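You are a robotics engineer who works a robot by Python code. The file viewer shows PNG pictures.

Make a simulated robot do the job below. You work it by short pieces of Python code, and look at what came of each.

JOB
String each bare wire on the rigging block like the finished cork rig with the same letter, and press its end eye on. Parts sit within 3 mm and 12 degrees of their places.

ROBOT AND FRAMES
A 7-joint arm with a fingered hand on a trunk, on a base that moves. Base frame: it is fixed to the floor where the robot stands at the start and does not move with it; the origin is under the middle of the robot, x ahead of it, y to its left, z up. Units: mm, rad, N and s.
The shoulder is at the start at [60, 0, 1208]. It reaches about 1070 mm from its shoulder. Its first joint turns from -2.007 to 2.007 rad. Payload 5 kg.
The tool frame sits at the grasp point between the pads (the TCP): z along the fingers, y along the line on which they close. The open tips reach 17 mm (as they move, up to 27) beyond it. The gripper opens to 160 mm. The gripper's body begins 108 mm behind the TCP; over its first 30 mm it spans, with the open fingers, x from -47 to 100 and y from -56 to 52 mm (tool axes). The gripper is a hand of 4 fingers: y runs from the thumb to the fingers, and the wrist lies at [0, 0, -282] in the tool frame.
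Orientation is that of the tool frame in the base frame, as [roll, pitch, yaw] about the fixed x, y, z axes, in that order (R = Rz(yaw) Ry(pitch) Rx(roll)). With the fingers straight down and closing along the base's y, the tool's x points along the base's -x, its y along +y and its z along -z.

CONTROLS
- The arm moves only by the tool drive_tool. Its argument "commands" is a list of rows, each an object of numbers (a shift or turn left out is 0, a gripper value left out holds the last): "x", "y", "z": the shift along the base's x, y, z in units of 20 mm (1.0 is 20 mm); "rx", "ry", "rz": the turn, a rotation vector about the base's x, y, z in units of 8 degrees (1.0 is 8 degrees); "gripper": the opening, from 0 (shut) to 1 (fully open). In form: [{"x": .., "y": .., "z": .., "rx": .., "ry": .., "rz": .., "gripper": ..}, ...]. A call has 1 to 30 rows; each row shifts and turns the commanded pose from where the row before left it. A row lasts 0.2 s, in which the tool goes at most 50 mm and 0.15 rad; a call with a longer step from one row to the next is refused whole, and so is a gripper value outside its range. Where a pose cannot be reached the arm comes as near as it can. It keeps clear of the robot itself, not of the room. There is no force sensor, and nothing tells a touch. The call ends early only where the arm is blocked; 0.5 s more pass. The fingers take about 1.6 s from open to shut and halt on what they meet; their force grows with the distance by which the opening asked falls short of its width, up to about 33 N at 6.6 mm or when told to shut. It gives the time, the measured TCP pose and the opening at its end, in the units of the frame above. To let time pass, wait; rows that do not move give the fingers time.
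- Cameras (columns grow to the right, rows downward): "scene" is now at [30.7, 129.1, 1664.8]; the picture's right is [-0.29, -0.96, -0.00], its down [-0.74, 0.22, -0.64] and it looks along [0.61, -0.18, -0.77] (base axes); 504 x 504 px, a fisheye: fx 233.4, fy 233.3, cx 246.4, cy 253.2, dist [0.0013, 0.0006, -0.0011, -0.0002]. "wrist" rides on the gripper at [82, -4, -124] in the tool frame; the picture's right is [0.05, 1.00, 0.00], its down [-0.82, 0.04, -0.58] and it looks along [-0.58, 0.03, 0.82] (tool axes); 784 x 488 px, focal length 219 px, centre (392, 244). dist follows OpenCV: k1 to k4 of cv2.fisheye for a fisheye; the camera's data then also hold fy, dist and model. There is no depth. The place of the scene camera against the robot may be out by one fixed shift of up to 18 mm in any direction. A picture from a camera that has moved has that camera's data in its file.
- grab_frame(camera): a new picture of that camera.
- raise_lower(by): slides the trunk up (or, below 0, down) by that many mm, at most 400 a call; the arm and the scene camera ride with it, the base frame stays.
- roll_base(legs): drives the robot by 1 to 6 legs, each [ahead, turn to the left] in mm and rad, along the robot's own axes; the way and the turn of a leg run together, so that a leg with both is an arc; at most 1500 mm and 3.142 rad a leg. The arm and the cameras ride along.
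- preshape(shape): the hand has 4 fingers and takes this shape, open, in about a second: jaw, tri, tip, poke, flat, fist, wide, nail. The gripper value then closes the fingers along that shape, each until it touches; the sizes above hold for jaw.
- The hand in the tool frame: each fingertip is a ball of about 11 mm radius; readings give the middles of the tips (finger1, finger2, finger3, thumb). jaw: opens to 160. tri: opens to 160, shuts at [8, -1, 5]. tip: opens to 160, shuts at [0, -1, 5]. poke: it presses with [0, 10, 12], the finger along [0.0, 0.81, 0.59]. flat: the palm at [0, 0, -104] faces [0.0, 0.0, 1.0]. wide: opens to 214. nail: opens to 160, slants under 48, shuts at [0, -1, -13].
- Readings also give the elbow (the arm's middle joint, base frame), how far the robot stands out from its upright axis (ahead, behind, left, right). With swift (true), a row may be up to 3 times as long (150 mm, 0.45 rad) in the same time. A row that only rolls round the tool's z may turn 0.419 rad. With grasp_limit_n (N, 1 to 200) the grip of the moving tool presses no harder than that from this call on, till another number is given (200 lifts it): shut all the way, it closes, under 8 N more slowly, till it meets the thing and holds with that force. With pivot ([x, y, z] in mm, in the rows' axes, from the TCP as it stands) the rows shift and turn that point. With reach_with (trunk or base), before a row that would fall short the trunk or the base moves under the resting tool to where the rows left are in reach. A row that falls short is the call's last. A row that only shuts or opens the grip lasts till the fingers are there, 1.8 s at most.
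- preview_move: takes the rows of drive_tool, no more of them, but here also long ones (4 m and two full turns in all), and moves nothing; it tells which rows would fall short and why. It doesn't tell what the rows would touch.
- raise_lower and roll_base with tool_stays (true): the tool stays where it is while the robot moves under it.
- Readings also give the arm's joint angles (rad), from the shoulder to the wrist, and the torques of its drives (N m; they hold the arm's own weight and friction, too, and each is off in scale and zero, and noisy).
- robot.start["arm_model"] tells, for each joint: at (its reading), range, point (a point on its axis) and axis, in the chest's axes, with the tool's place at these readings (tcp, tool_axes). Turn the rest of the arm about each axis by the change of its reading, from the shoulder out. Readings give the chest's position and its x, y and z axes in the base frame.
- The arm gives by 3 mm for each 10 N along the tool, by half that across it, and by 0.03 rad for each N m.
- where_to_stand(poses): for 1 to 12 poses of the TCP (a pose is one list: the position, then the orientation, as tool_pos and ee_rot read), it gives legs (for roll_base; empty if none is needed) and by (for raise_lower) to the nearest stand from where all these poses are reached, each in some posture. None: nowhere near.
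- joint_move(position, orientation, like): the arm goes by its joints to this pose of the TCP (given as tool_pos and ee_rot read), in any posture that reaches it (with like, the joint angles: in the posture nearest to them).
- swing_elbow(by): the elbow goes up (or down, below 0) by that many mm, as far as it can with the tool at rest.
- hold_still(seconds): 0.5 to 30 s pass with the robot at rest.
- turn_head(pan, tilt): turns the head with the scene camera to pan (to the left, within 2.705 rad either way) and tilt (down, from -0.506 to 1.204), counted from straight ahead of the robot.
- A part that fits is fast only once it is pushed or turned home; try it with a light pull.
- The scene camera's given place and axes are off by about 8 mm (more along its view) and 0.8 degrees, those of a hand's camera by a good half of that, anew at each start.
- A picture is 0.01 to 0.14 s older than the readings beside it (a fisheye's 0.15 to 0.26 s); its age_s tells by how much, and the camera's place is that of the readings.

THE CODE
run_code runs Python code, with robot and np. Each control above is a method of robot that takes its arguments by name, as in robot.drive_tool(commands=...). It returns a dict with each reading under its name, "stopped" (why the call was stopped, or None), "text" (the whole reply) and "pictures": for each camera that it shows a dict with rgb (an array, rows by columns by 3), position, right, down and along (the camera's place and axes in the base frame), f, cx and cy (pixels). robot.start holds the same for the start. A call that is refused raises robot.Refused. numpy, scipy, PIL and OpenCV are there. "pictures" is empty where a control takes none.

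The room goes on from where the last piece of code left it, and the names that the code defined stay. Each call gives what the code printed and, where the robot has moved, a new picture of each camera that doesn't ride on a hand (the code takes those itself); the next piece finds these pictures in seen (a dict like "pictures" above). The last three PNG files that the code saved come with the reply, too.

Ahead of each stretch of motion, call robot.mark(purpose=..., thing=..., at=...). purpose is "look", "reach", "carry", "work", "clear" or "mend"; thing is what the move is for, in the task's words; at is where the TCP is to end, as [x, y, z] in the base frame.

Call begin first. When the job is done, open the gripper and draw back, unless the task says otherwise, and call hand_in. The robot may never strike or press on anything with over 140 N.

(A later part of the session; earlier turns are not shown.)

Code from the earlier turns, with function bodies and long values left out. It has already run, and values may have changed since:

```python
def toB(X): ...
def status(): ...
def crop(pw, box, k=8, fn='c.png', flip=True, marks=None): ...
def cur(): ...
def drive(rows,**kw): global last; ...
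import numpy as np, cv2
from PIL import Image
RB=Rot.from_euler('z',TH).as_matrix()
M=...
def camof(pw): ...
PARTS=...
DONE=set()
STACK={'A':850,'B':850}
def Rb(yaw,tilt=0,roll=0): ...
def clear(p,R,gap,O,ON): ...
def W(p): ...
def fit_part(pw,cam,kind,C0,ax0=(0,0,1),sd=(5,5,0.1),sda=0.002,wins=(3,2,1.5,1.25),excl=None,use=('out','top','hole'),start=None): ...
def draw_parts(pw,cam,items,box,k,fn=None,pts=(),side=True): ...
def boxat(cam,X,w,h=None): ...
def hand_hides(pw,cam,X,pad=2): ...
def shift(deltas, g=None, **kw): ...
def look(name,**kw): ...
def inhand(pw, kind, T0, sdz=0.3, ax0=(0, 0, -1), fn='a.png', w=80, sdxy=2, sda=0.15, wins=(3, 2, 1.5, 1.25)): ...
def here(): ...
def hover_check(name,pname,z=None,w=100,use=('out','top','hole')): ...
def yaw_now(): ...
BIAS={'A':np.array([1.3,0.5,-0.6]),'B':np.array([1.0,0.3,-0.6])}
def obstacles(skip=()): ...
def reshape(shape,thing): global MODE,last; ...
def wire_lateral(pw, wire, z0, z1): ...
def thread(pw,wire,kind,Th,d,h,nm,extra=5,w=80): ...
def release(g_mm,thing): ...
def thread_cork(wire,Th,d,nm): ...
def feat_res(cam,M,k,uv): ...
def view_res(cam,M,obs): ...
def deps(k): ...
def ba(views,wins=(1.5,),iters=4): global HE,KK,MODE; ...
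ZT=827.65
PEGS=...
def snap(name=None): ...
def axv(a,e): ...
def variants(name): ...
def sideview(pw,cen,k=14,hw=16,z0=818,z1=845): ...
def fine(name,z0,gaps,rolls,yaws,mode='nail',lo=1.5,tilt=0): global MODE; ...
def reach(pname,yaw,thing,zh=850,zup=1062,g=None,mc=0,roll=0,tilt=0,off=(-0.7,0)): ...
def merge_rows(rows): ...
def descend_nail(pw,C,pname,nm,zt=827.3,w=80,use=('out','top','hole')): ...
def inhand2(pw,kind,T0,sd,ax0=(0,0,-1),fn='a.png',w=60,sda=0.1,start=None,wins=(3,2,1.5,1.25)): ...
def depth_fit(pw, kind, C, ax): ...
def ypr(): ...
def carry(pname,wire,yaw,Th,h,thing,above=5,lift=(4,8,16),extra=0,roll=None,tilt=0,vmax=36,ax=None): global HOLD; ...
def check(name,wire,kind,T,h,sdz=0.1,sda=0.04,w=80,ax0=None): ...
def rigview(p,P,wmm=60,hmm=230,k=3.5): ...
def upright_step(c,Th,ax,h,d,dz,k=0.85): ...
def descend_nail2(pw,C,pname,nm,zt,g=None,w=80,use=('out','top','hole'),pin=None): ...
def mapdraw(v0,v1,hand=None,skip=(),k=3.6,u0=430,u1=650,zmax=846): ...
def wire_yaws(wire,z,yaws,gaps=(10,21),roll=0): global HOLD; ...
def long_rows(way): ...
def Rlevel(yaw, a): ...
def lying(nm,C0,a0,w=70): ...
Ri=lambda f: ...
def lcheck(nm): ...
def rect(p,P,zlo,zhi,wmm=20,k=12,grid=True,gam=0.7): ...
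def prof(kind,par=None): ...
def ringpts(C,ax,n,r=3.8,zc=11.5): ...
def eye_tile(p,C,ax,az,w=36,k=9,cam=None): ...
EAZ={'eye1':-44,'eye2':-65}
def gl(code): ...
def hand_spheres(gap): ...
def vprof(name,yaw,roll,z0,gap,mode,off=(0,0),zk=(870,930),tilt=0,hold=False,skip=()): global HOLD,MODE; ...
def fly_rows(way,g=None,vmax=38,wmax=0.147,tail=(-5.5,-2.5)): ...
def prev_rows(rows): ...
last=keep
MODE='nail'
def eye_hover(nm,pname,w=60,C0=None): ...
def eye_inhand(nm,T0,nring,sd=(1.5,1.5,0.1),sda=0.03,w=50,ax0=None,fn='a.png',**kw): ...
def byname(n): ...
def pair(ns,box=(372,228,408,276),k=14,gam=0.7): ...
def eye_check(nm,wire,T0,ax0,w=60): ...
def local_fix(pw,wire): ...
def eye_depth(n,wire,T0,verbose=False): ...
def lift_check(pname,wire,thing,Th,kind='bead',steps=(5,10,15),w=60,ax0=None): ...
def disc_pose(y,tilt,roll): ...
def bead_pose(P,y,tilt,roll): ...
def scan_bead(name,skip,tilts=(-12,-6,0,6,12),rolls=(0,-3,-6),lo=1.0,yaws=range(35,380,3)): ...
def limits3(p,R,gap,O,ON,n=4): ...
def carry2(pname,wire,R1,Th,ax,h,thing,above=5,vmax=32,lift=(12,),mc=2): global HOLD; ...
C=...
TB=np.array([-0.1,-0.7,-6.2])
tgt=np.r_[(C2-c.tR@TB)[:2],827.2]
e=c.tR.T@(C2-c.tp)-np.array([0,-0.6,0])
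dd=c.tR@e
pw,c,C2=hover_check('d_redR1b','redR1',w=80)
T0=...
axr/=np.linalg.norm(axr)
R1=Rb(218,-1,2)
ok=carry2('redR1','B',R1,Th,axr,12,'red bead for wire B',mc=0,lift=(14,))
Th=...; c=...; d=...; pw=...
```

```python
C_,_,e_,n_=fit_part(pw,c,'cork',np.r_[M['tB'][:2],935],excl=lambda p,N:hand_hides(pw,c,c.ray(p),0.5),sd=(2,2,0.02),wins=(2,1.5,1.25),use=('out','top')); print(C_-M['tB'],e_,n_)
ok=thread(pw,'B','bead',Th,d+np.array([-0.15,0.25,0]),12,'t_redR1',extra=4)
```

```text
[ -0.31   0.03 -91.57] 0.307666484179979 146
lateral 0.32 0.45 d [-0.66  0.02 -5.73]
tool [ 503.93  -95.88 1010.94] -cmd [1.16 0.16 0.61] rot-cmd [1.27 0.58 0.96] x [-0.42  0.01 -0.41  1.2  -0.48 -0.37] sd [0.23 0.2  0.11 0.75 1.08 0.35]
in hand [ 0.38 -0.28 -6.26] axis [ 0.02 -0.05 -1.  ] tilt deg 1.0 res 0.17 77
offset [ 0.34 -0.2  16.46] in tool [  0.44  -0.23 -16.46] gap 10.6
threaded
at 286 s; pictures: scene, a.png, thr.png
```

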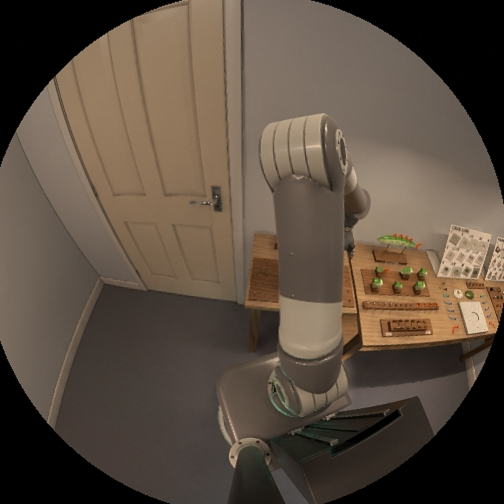

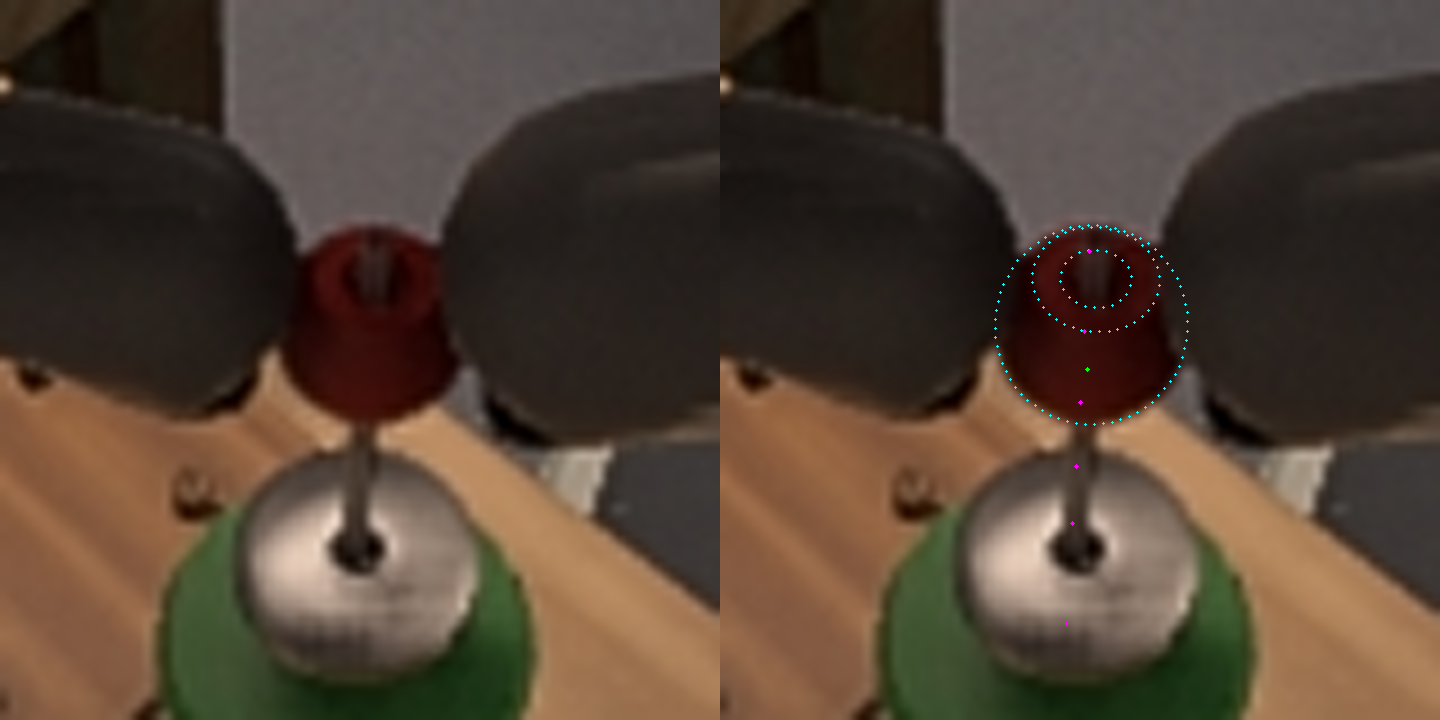

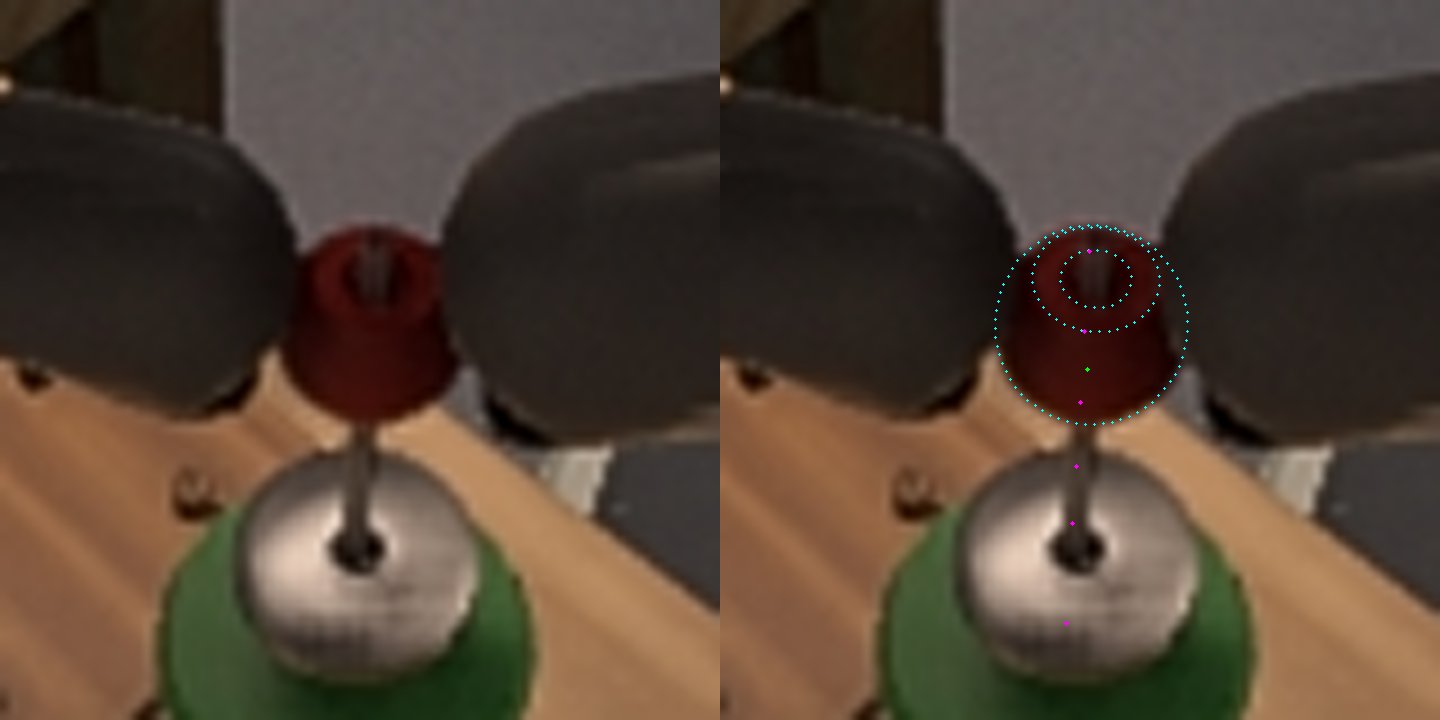

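```python
release(20,'red bead for wire B'); STACK['B']+=12
pw,c=look('r_redR1'); crop(pw,(300,190,480,370),k=4,fn='b.png')
ok=reach('yelR',181,'yellow bead for wire B',zh=850,zup=1052,g=16.5/160,roll=0,off=(-1,0))
if ok: pw,c,C=hover_check('h_yelR','yelR',w=100)
```

```text
gap 19.7
tool [ 503.79  -96.04 1011.46] -cmd [ 1.01 -0.    1.14] rot-cmd [0.01 1.33 0.81] x [-0.56 -0.11 -0.16  0.03 -0.21 -0.36] sd [0.23 0.19 0.1  0.7  1.03 0.34]
12 (np.float64(16.029848586907555), 'thumb', 'wireB', array([ 545., -153., 1033.])) every row is in reach
tcpB [ 578.12 -198.52  850.  ] rot [-3.141, 0.004, -0.393] gap 17.2 q [0.23, 1.061, -0.805, 1.693, 0.724, 0.995, 0.208] t 289.9
tool [ 578.89 -198.45  851.8 ] -cmd [0.77 0.07 1.8 ] rot-cmd [ 2.56 -3.8  -1.36] x [-0.6   0.28  0.59  1.22  0.93 -0.2 ] sd [0.19 0.07 0.09 0.45 0.69 0.62]
part [ 577.35 -200.53  833.65] moved [-1.77 -2.01 -0.  ] res 0.39 55 in tool [-1.51  2.1  18.16] pinch (array([ 0.24, -0.28]), np.float64(16.694236017075475))
at 290 s; pictures: scene, b.png, a.png
```

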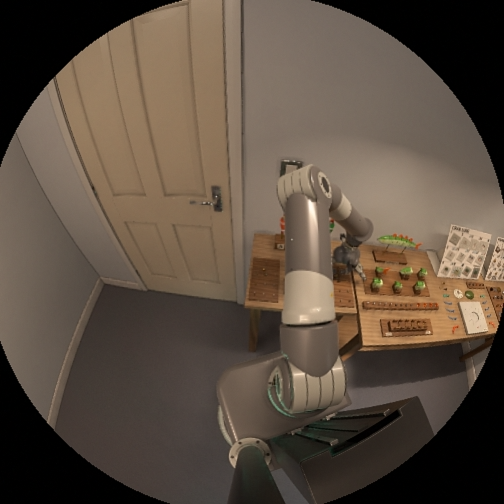

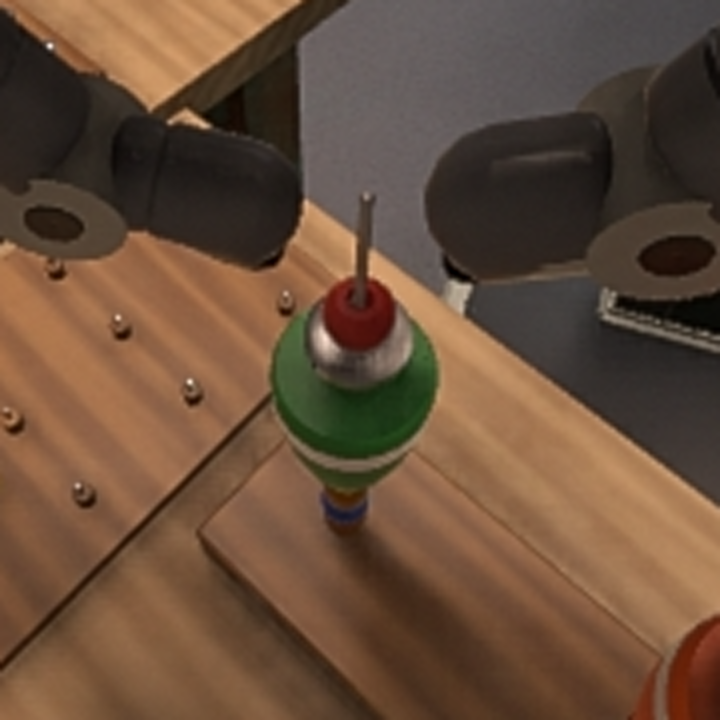

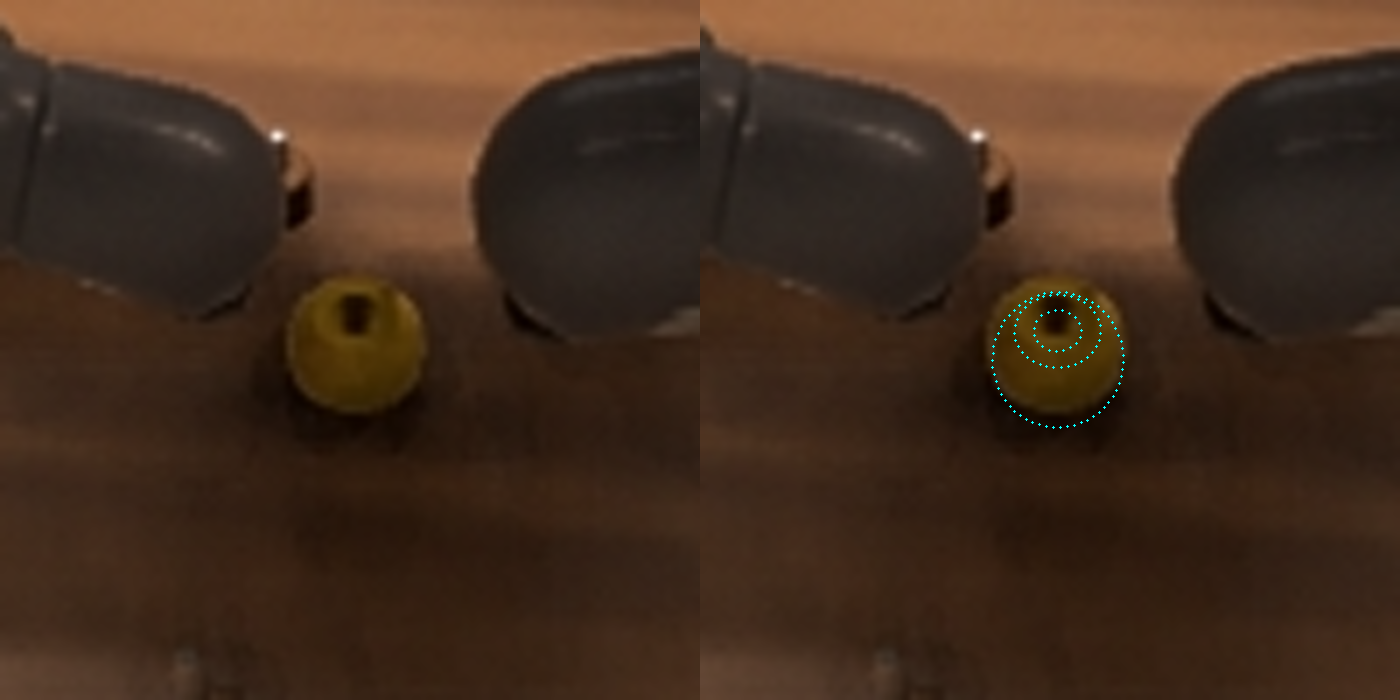

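```python
def bead_hover(nm,pname,C0,w=90):
    pw,c=look(nm,gone={pname})
    C,ax,e,n=fit_part(pw,c,'bead',np.array(C0,float),excl=lambda p,N:hand_hides(pw,c,c.ray(p),0.5))
    print('part',C,'res',round(e,2),n,'in tool',c.tR.T@(C-c.tp))
    draw_parts(pw,c,[('bead',C,ax)],boxat(c,C,w),720//w,'a.png',pts=[(np.array([u,v,ZT+13.5]),(255,0,255)) for u,v in PEGS if v<0]); return pw,c,C
pw,c,C=bead_hover('h_yelR2','yelR',[575.3,-200.3,833.65],w=144)
PARTS['yelR']=('bead',C.copy())
O,ON=obstacles(('yelR',)); p_,R_=bead_pose(C,181,0,0); print(limits3(p_,R_,16,O,ON),limits3(p_,R_,10,O,ON))
for n in ('h_redR2','d_redR2','h_discR','l_discR','r_wh2','r_discR','h_redR1','l_redR1'):
    p=byname(n); cc=camof(p); res=[fit_part(p,cc,'bead',np.array(s),excl=lambda q,N:hand_hides(p,cc,cc.ray(q),0.5)) for s in ([579.1,-198.5,833.65],C)]
    print(n,[(r[0][:2],round(r[2],2),r[3]) for r in res])
```

```text
tool [ 578.72 -198.45  851.78] -cmd [0.6  0.06 1.78] rot-cmd [ 2.62 -3.39 -1.34] x [-0.77  0.28  0.56  1.29  0.52 -0.22] sd [0.29 0.08 0.1  0.48 0.89 0.64]
part [ 575.1  -200.87  833.67] res 0.46 81 in tool [-3.6   2.4  18.11]
[('thu-peg', 6.0), ('fin-peg', 8.1)] [('thu-peg', 6.3), ('fin-peg', 8.3)]
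h_redR2 [(array([ 578.09, -199.13]), np.float64(0.57), 70), (array([ 575.9 , -200.67]), np.float64(0.44), 95)]
d_redR2 [(array([ 578.49, -198.16]), np.float64(0.45), 79), (array([ 575.71, -200.6 ]), np.float64(0.35), 104)]
h_discR [(array([ 576.21, -200.33]), np.float64(0.23), 65), (array([ 576.19, -200.38]), np.float64(0.26), 68)]
l_discR [(array([ 576.27, -200.66]), np.float64(0.4), 84), (array([ 576.26, -200.69]), np.float64(0.39), 85)]
r_wh2 [(array([ 576.38, -201.13]), np.float64(0.21), 30), (array([ 576.33, -201.12]), np.float64(0.21), 29)]
r_discR [(array([ 576.03, -201.54]), np.float64(0.44), 41), (array([ 575.89, -201.55]), np.float64(0.42), 41)]
h_redR1 [(array([ 580.98, -197.87]), np.float64(0.45), 12), (array([ 575.65, -201.23]), np.float64(0.25), 48)]
l_redR1 [(array([ 579.1, -198.5]), np.float64(nan), 0), (array([ 575.15, -201.32]), np.float64(0.12), 22)]
at 290 s; pictures: a.png
```

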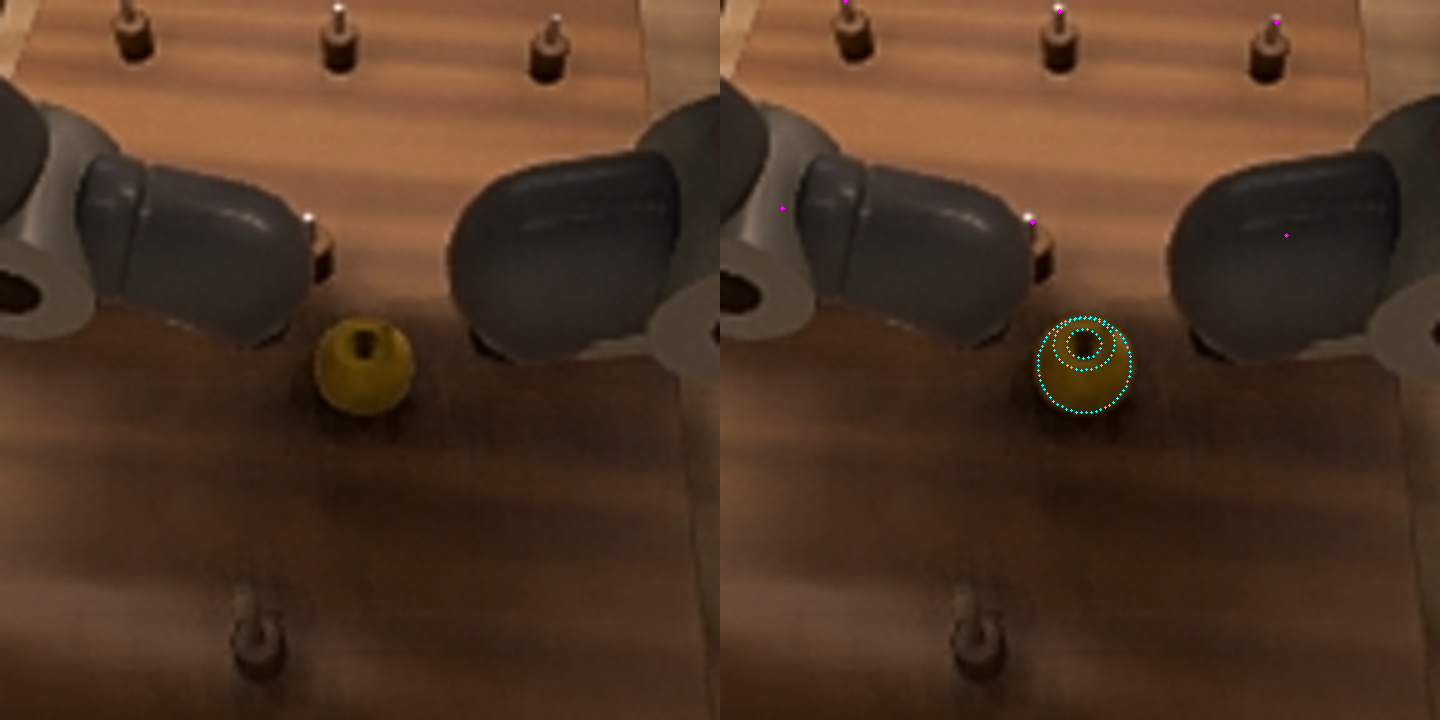

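```python
TB=np.array([0.0,-0.7,-6.2])
tgt=np.r_[(C-c.tR@TB)[:2],838]; d=tgt-c.tp; print(d)
shift([(d[0],d[1],d[2]*0.25),(0,0,d[2]*0.5),(0,0,d[2]*0.25)])
pw,c,C2=bead_hover('d_yelR0','yelR',C)
tgt=np.r_[(C2-c.tR@TB)[:2],827.2]; d=tgt-c.tp; print(d)
if np.hypot(*d[:2])<2:
    shift([(d[0]*.8,d[1]*.8,d[2]*0.2),(0,0,d[2]*0.5),(0,0,d[2]*0.3)])
    pw,c,C2=bead_hover('d_yelR','yelR',C2,w=120); print(last['fingertips'],last['finger_gap'],toB(last['tool_pos'])-here())
```

```text
[ -3.63  -3.1  -13.78]
tool [ 575.16 -201.55  838.02] -cmd [0.67 0.07 1.79] rot-cmd [ 2.67 -3.   -1.43] x [-0.41 -0.34  0.56  1.03 -0.06  0.72] sd [0.28 0.07 0.09 0.43 0.89 0.64]
part [ 575.05 -201.31  833.69] res 0.33 86 in tool [-0.09 -0.24  4.33]
[ -0.11  -0.44 -10.82]
tool [ 574.51 -202.02  827.47] -cmd [ 0.11 -0.04  2.06] rot-cmd [ 3.12 -3.44 -0.79] x [-1.    0.25  1.22  1.49 -0.5  -0.41] sd [0.27 0.07 0.1  0.43 0.89 0.69]
part [ 575.24 -200.89  833.71] res 0.43 97 in tool [ 0.73 -1.14 -6.24]
[[30.3, 122.2, -11.8], [-0.3, 18.6, -12.7], [-29.8, 125.7, -15.5], [-0.2, -21.8, -14.5]] 17.2 [ 0.7  -0.17  0.79]
at 292 s; pictures: scene, a.png
```

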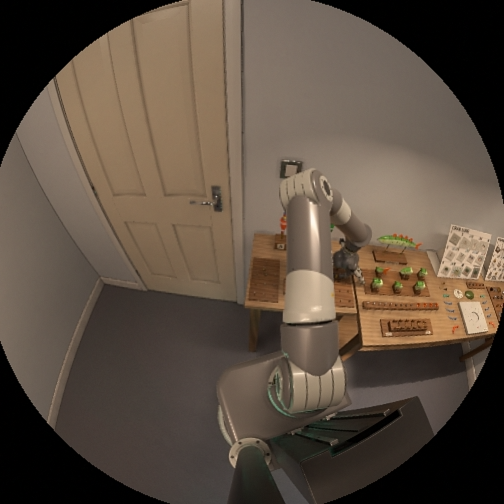

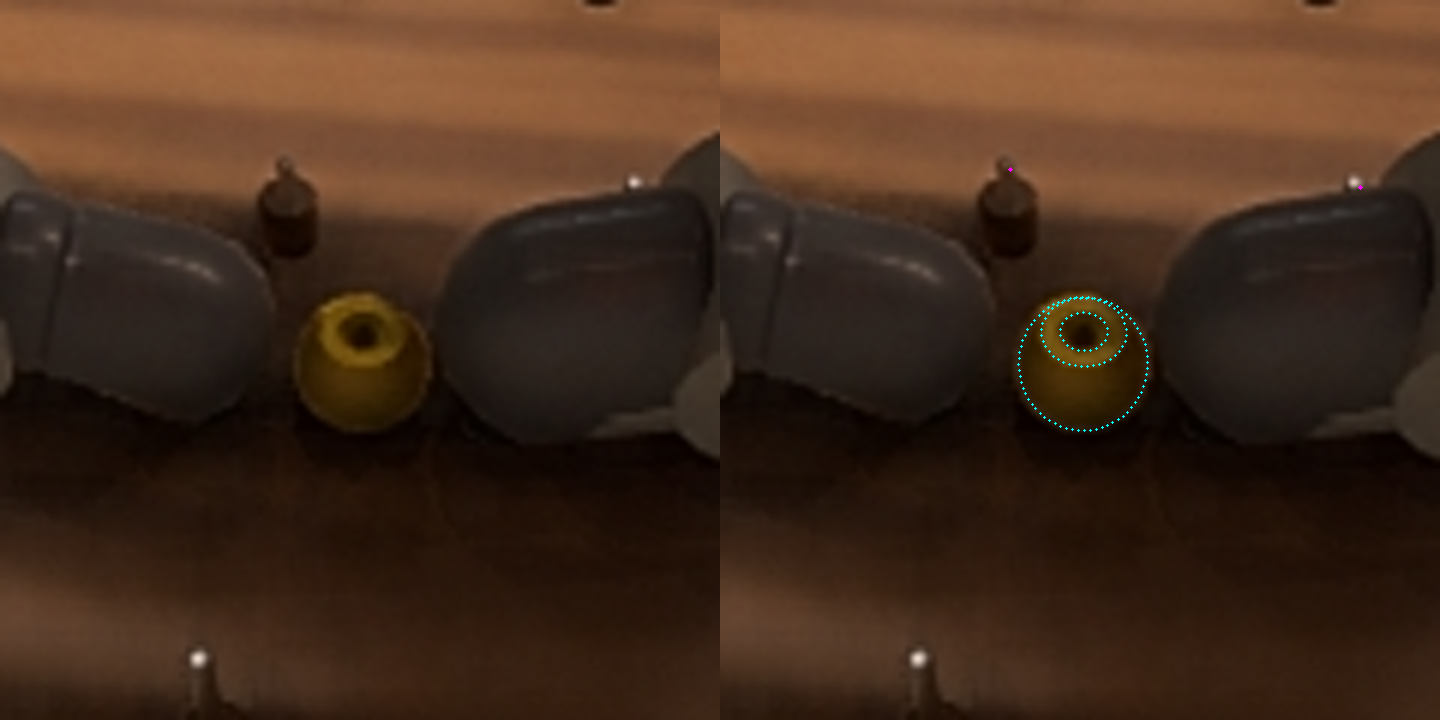

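```python
e=c.tR.T@(C2-c.tp)-np.array([0.1,-0.6,0]); e[2]=0; dd=c.tR@e*0.9
drive([dict(zip('xyz',map(float,W([dd[0],dd[1],-0.3])/20))),{},{'gripper':0.0}],grasp_limit_n=3); print(last['finger_gap'],last['fingertips'])
pw,c=look('c_yelR',gone={'yelR'}); T0=c.tR.T@(C2-c.tp); print(T0)
Th,ax=inhand(pw,'bead',T0,sdz=0.1,sda=0.05,fn='b.png',w=60)
if last['finger_gap']>6 and np.hypot(Th[0]-0.1,Th[1]+0.9)<1.6: pw,c,Th2,ax2=lift_check('yelR','B','yellow bead for wire B',Th)
```

```text
9.9 [[29.8, 112.4, -4.6], [0.2, 14.5, -12.1], [-30.5, 116.1, -6.0], [-1.3, -18.3, -13.9]]
tool [ 575.72 -201.92  827.74] -cmd [ 0.76 -0.44  2.63] rot-cmd [ 2.57 -2.47 -1.26] x [-0.54  0.01  0.93  0.56 -0.84 -0.28] sd [0.27 0.07 0.09 0.41 0.84 0.65]
[-0.48 -1.06 -5.97]
in hand [-0.31 -0.9  -5.99] axis [-0.04 -0.02 -1.  ] tilt deg 2.8 res 0.32 71
8.7 [[29.9, 111.7, -3.6], [-0.7, 13.0, -12.2], [-29.5, 109.7, -3.8], [-0.5, -16.8, -13.8]]
tool [ 573.68 -201.15  856.88] -cmd [-1.28  0.33  1.78] rot-cmd [ 1.93 -2.33 -1.47] x [-1.36 -0.47  0.35  1.39 -0.1   0.27] sd [0.29 0.07 0.1  0.48 0.89 0.64]
in hand [ 1.2  -1.27 -5.61] axis [-0.03 -0.03 -1.  ] res 0.23 68
at 294 s; pictures: scene, b.png, a.png
```

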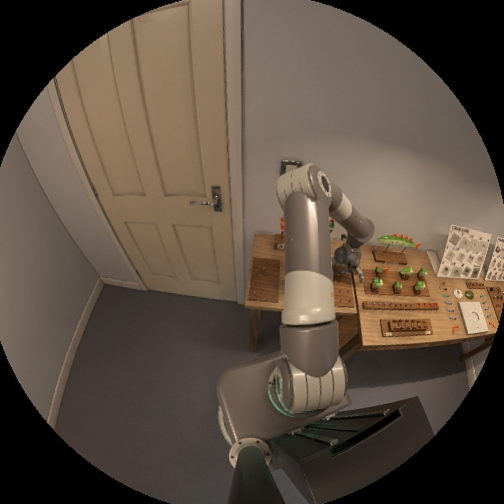

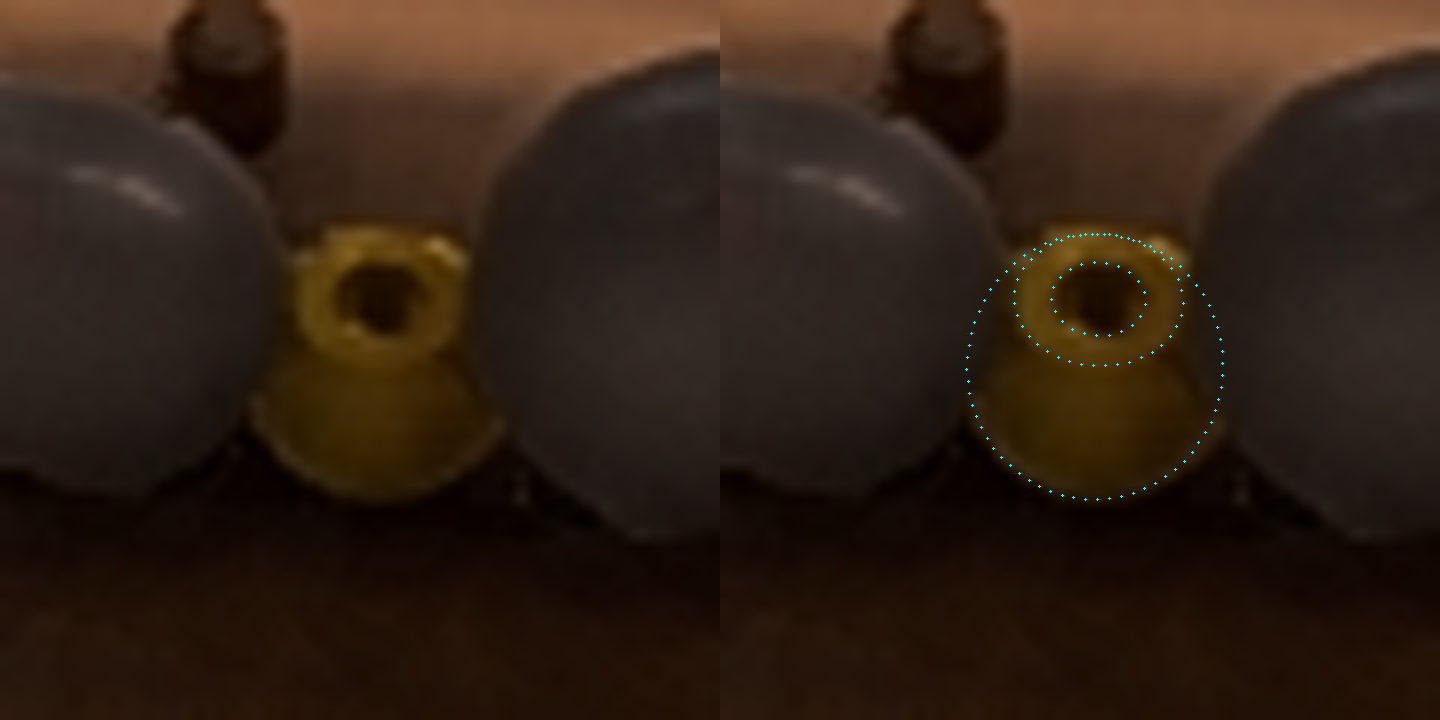

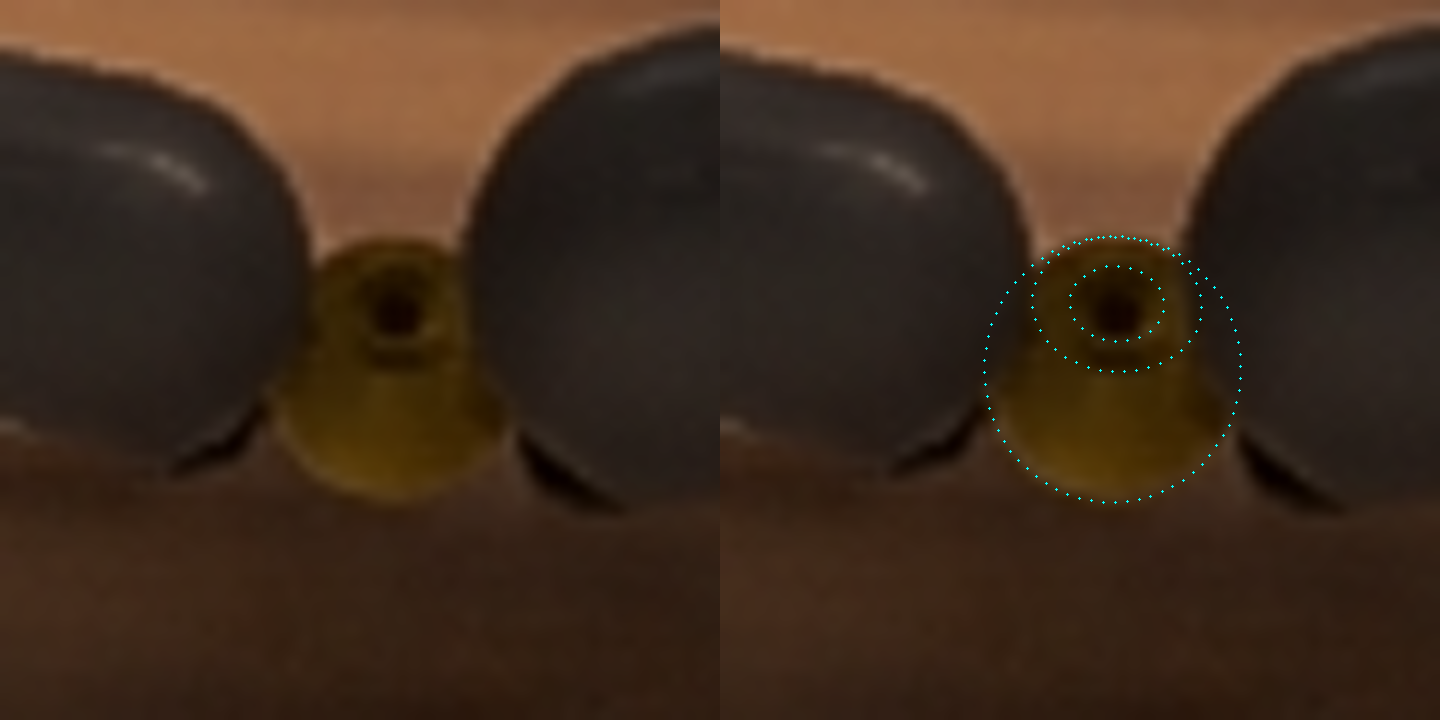

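```python
wire_yaws('B',1008,range(180,240,10))
Th=np.array([-0.1,-1.25,-3.5]); axy=np.array([-0.02,-0.02,-1]); axy/=np.linalg.norm(axy)
R1=Rb(212,0.5,0.5); print(R1@axy); BIAS['B']=np.array([0.9,0.2,0.8])
ok=carry2('yelR','B',R1,Th,axy,12,'yellow bead for wire B',lift=(14,),vmax=30)
if ok:
    pw,c=look('w_yelR'); Th2,ax=inhand2(pw,'bead',Th,(0.1,2,3),w=60,sda=0.05,fn='b.png')
    pw,c,Th2,ax,d=check('w_yelR','B','bead',Th2,12,sdz=0.1); print(wire_lateral(pw,'B',1000,1015),c.tR@ax); o=local_fix(pw,'B')
```

```text
180:3 190:6 200:14 210:24 220:35 230:47
[-0.02  0.    1.  ]
14 (np.float64(12.980954667020278), 'splay', 'lure', array([ 575., -201.,  876.])) every row is in reach
tcpB [ 504.21  -97.13 1034.36] rot [-3.127, 0.009, 0.145] gap 7.2 q [-0.143, 0.522, -0.986, 2.019, 0.267, 1.068, -0.009] t 297.6
tool [ 504.81  -96.57 1035.27] -cmd [0.59 0.55 0.91] rot-cmd [5.27 0.53 2.22] x [-0.04  0.24  0.46  0.38 -0.57  0.69] sd [0.26 0.22 0.11 0.73 1.04 0.38]
in hand [-0.12 -1.63 -3.55] axis [ 0.04 -0.02 -1.  ] res 0.35 63
tool [ 504.79  -96.55 1035.27] -cmd [0.58 0.58 0.91] rot-cmd [5.18 0.53 2.22] x [-0.05  0.27  0.47  0.3  -0.62  0.7 ] sd [0.26 0.22 0.11 0.73 1.04 0.38]
in hand [-0.16 -1.62 -3.54] axis [ 0.04 -0.03 -1.  ] tilt deg 3.2 res 0.34 58
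offset [ 0.85 -0.42 -5.17] in tool [0.54 0.88 5.15] gap 7.2
(0.8680307535382071, 0.3852784677702201, 0.036338995287773485, array([-0.54,  0.84,  0.  ])) [0.03 0.04 1.  ]
top bead [-0.82 -0.22] 0.23 64
cork A [0.02 0.35] 0.24 184
cork B [-0.36  0.02] 0.26 146
at 298 s; pictures: scene, b.png, a.png
```

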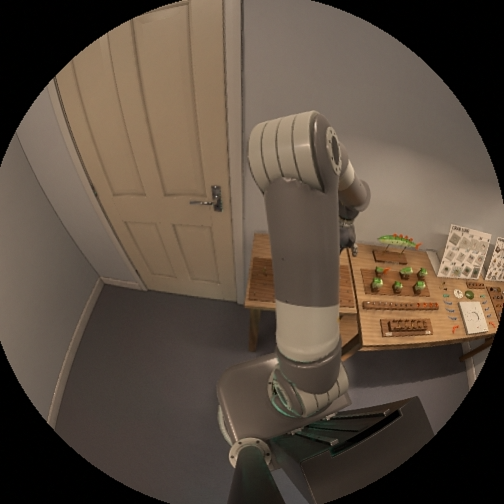

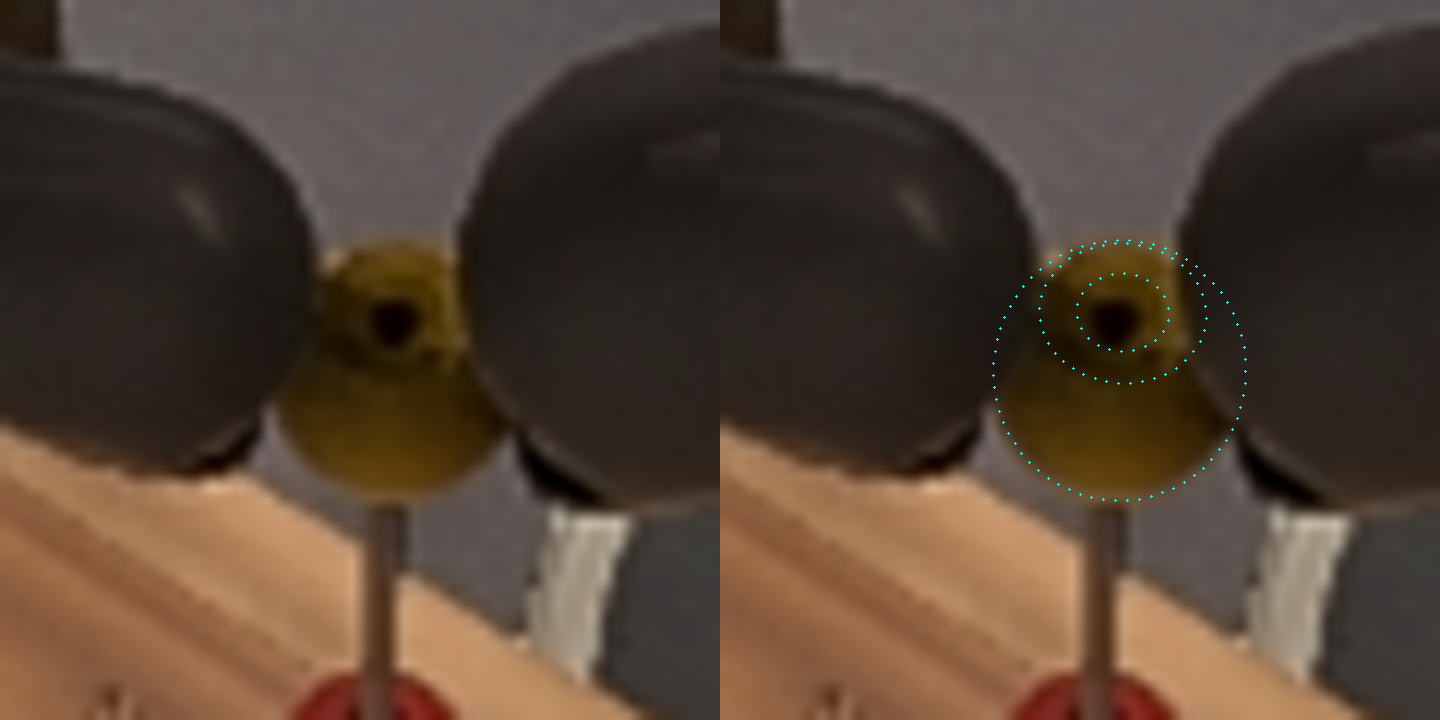

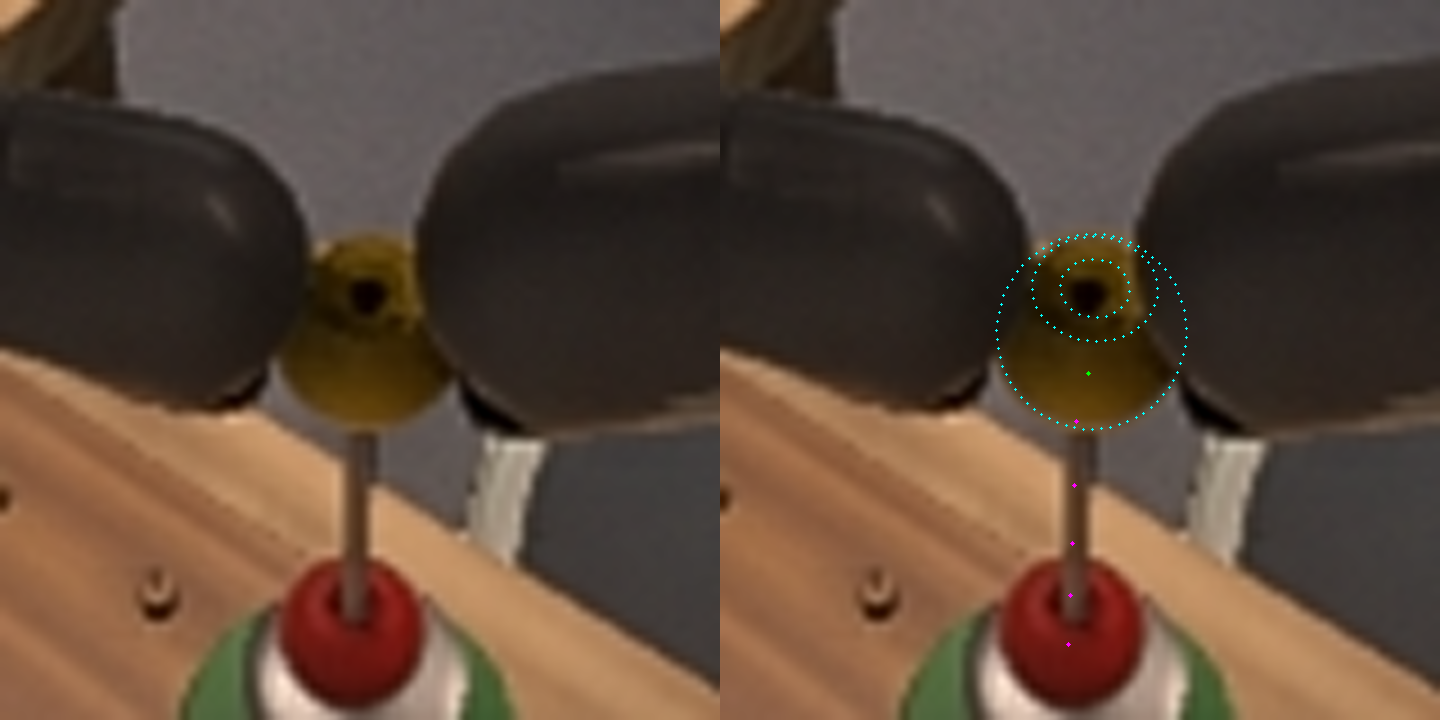

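```python
import inspect
ok=thread(pw,'B','bead',Th2,d+np.array([-0.3,-0.05,0]),12,'t_yelR',extra=4); print(ok); status()
```

```text
lateral 0.39 -0.27 d [ 0.55 -0.47 -5.17]
tool [ 505.11  -97.33 1014.3 ] -cmd [0.46 0.18 1.1 ] rot-cmd [5.34 0.2  2.69] x [-0.42  0.29  0.52 -0.29 -0.47  1.31] sd [0.23 0.2  0.1  0.68 1.   0.36]
in hand [-0.12 -1.43 -3.53] axis [-0.02 -0.02 -1.  ] tilt deg 0.6 res 0.25 55
offset [ 0.14  0.24 15.83] in tool [  0.11  -0.35 -15.83] gap 7.1
threaded
True
tcpB [ 504.65  -97.5  1013.19] rot [-3.127, 0.009, 0.143] gap 7.1 q [-0.11, 0.557, -0.949, 2.03, 0.323, 1.023, -0.026] t 299.3
at 299 s; pictures: scene, a.png, thr.png
```

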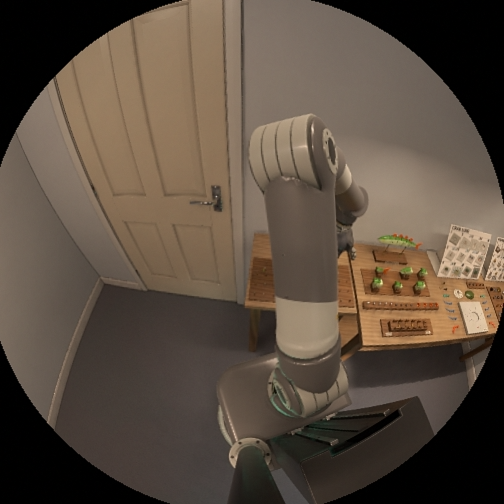

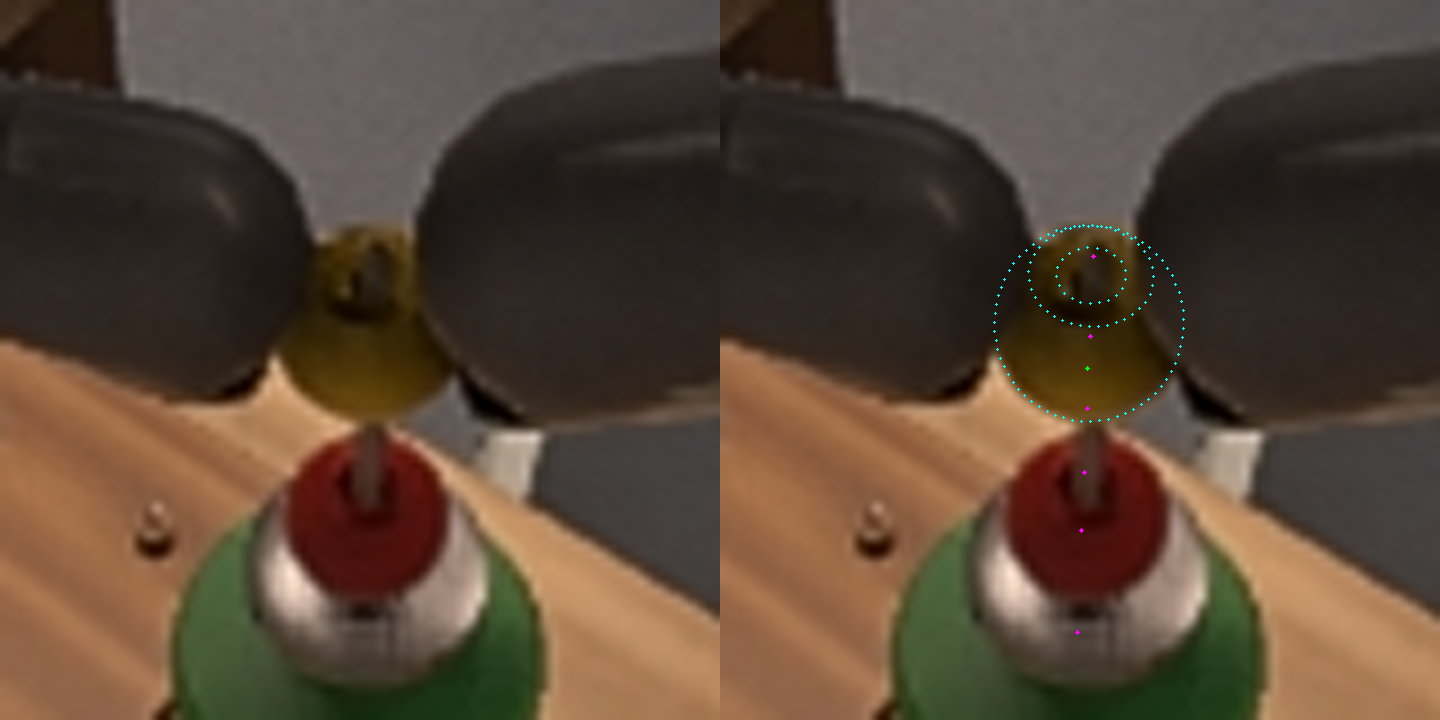

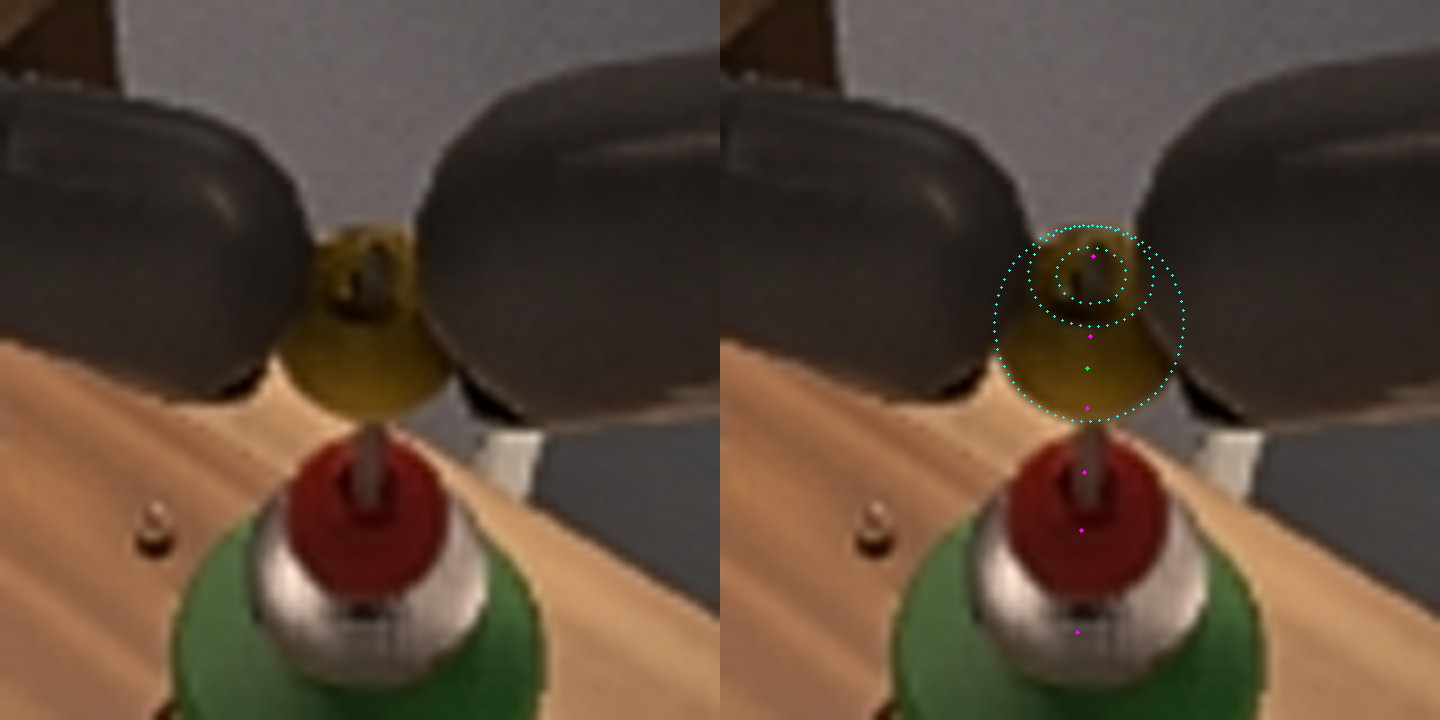

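```python
Rc=RB.T@cur()[1]; p=here()
for z in (935,1000,1026,1041): print(z,Rc.T@(np.r_[M['tA'][:2],z]-p))
O,ON=obstacles(('yelR',))
keep=MODE
for MODE in ('nail','tip'):
    for g in (20,40,60,80,100,120,140,160):
        print(MODE,g,clear(p,Rc,g,O[O[:,1]>-46],[n for n,o in zip(ON,O) if o[1]>-46]))
MODE=keep
print(EAZ,PARTS['eye1'],DONE)
```

```text
935 [ 54.35 -85.08  78.47]
1000 [ 53.79 -85.65  13.47]
1026 [ 53.56 -85.87 -12.52]
1041 [ 53.43 -86.   -27.52]
nail 20 (np.float64(28.99922070269274), 'thumb', 'wireA')
nail 40 (np.float64(27.40982864161259), 'thumb', 'wireA')
nail 60 (np.float64(25.889317431139844), 'thumb', 'wireA')
nail 80 (np.float64(26.50951284944167), 'thumb', 'wireA')
nail 100 (np.float64(24.200515336865834), 'thumb', 'wireA')
nail 120 (np.float64(22.596641551361152), 'thumb', 'wireA')
nail 140 (np.float64(23.02203760281229), 'thumb', 'wireA')
nail 160 (np.float64(25.426370103936712), 'thumb', 'wireA')
tip 20 (np.float64(33.217205938618314), 'thumb', 'wireA')
tip 40 (np.float64(30.269626670162857), 'thumb', 'wireA')
tip 60 (np.float64(28.007223521048914), 'thumb', 'wireA')
tip 80 (np.float64(26.50951284944167), 'thumb', 'wireA')
tip 100 (np.float64(24.200515336865834), 'thumb', 'wireA')
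tip 120 (np.float64(22.596641551361152), 'thumb', 'wireA')
tip 140 (np.float64(23.02203760281229), 'thumb', 'wireA')
tip 160 (np.float64(25.426370103936712), 'thumb', 'wireA')
{'eye1': -44, 'eye2': -65} ('eye', array([581.05, 127.61, 835.15])) {'blue1', 'brassR3', 'brassR2', 'discL', 'brassL', 'wh1', 'redR2', 'green', 'blue2', 'wh2', 'eye2', 'brassR1', 'yelR', 'yelL1', 'orange', 'redL', 'redR1', 'yelL2', 'discR'}
at 299 s; pictures: none, as the robot has not moved
```

```python
reshape('tip','yellow bead for wire B'); STACK['B']+=12
pw,c=look('rel_yelR')
Image.fromarray(pw['img']).resize((1568,976),Image.LANCZOS).save('a.png')
fine('eye1',846.8,(14.5,8),(0,),range(200,250,5),mode='tip',lo=0)
print(here(),yaw_now(),last['finger_gap'])
```

```text
156.4 None [ 505.55  -97.61 1014.2 ] [ 504.65  -97.5  1013.19]
tool [ 505.19  -97.48 1014.14] -cmd [0.53 0.03 0.94] rot-cmd [5.04 0.66 2.62] x [-0.44  0.24  0.33 -0.26 -0.81  1.37] sd [0.23 0.19 0.1  0.66 0.98 0.36]
Traceback (most recent call last):
  File "code211", line 3, in <module>
    Image.fromarray(pw['img']).resize((1568,976),Image.LANCZOS).save('a.png')
    ~~~~~~~~~~~~~~~^^^^^^^^^^^
TypeError: Cannot handle this data type: (1, 1, 3), <f8
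at 300 s; pictures: scene
```

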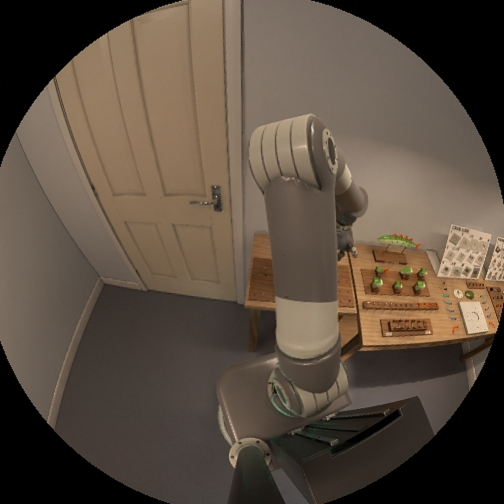

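```python
Image.fromarray(pw['img'].clip(0,255).astype('uint8')).resize((1568,976),Image.LANCZOS).save('a.png')
fine('eye1',846.8,(14.5,8),(0,),range(200,250,5),mode='tip',lo=0)
print(here(),yaw_now(),last['finger_gap'],STACK)
```

```text
eye1 0 200:7.3(thu-peg) 205:6.3(thu-peg) 210:5.5(thu-peg) 215:5.0(thu-peg) 220:4.9(thu-peg) 225:5.1(thu-peg) 230:3.0(spl-rig) 245:3.9(spl-rig)
[ 504.65  -97.5  1013.19] 211.99563662149524 156.4 {'A': 1005.8, 'B': 1005.8}
at 300 s; pictures: a.png
```

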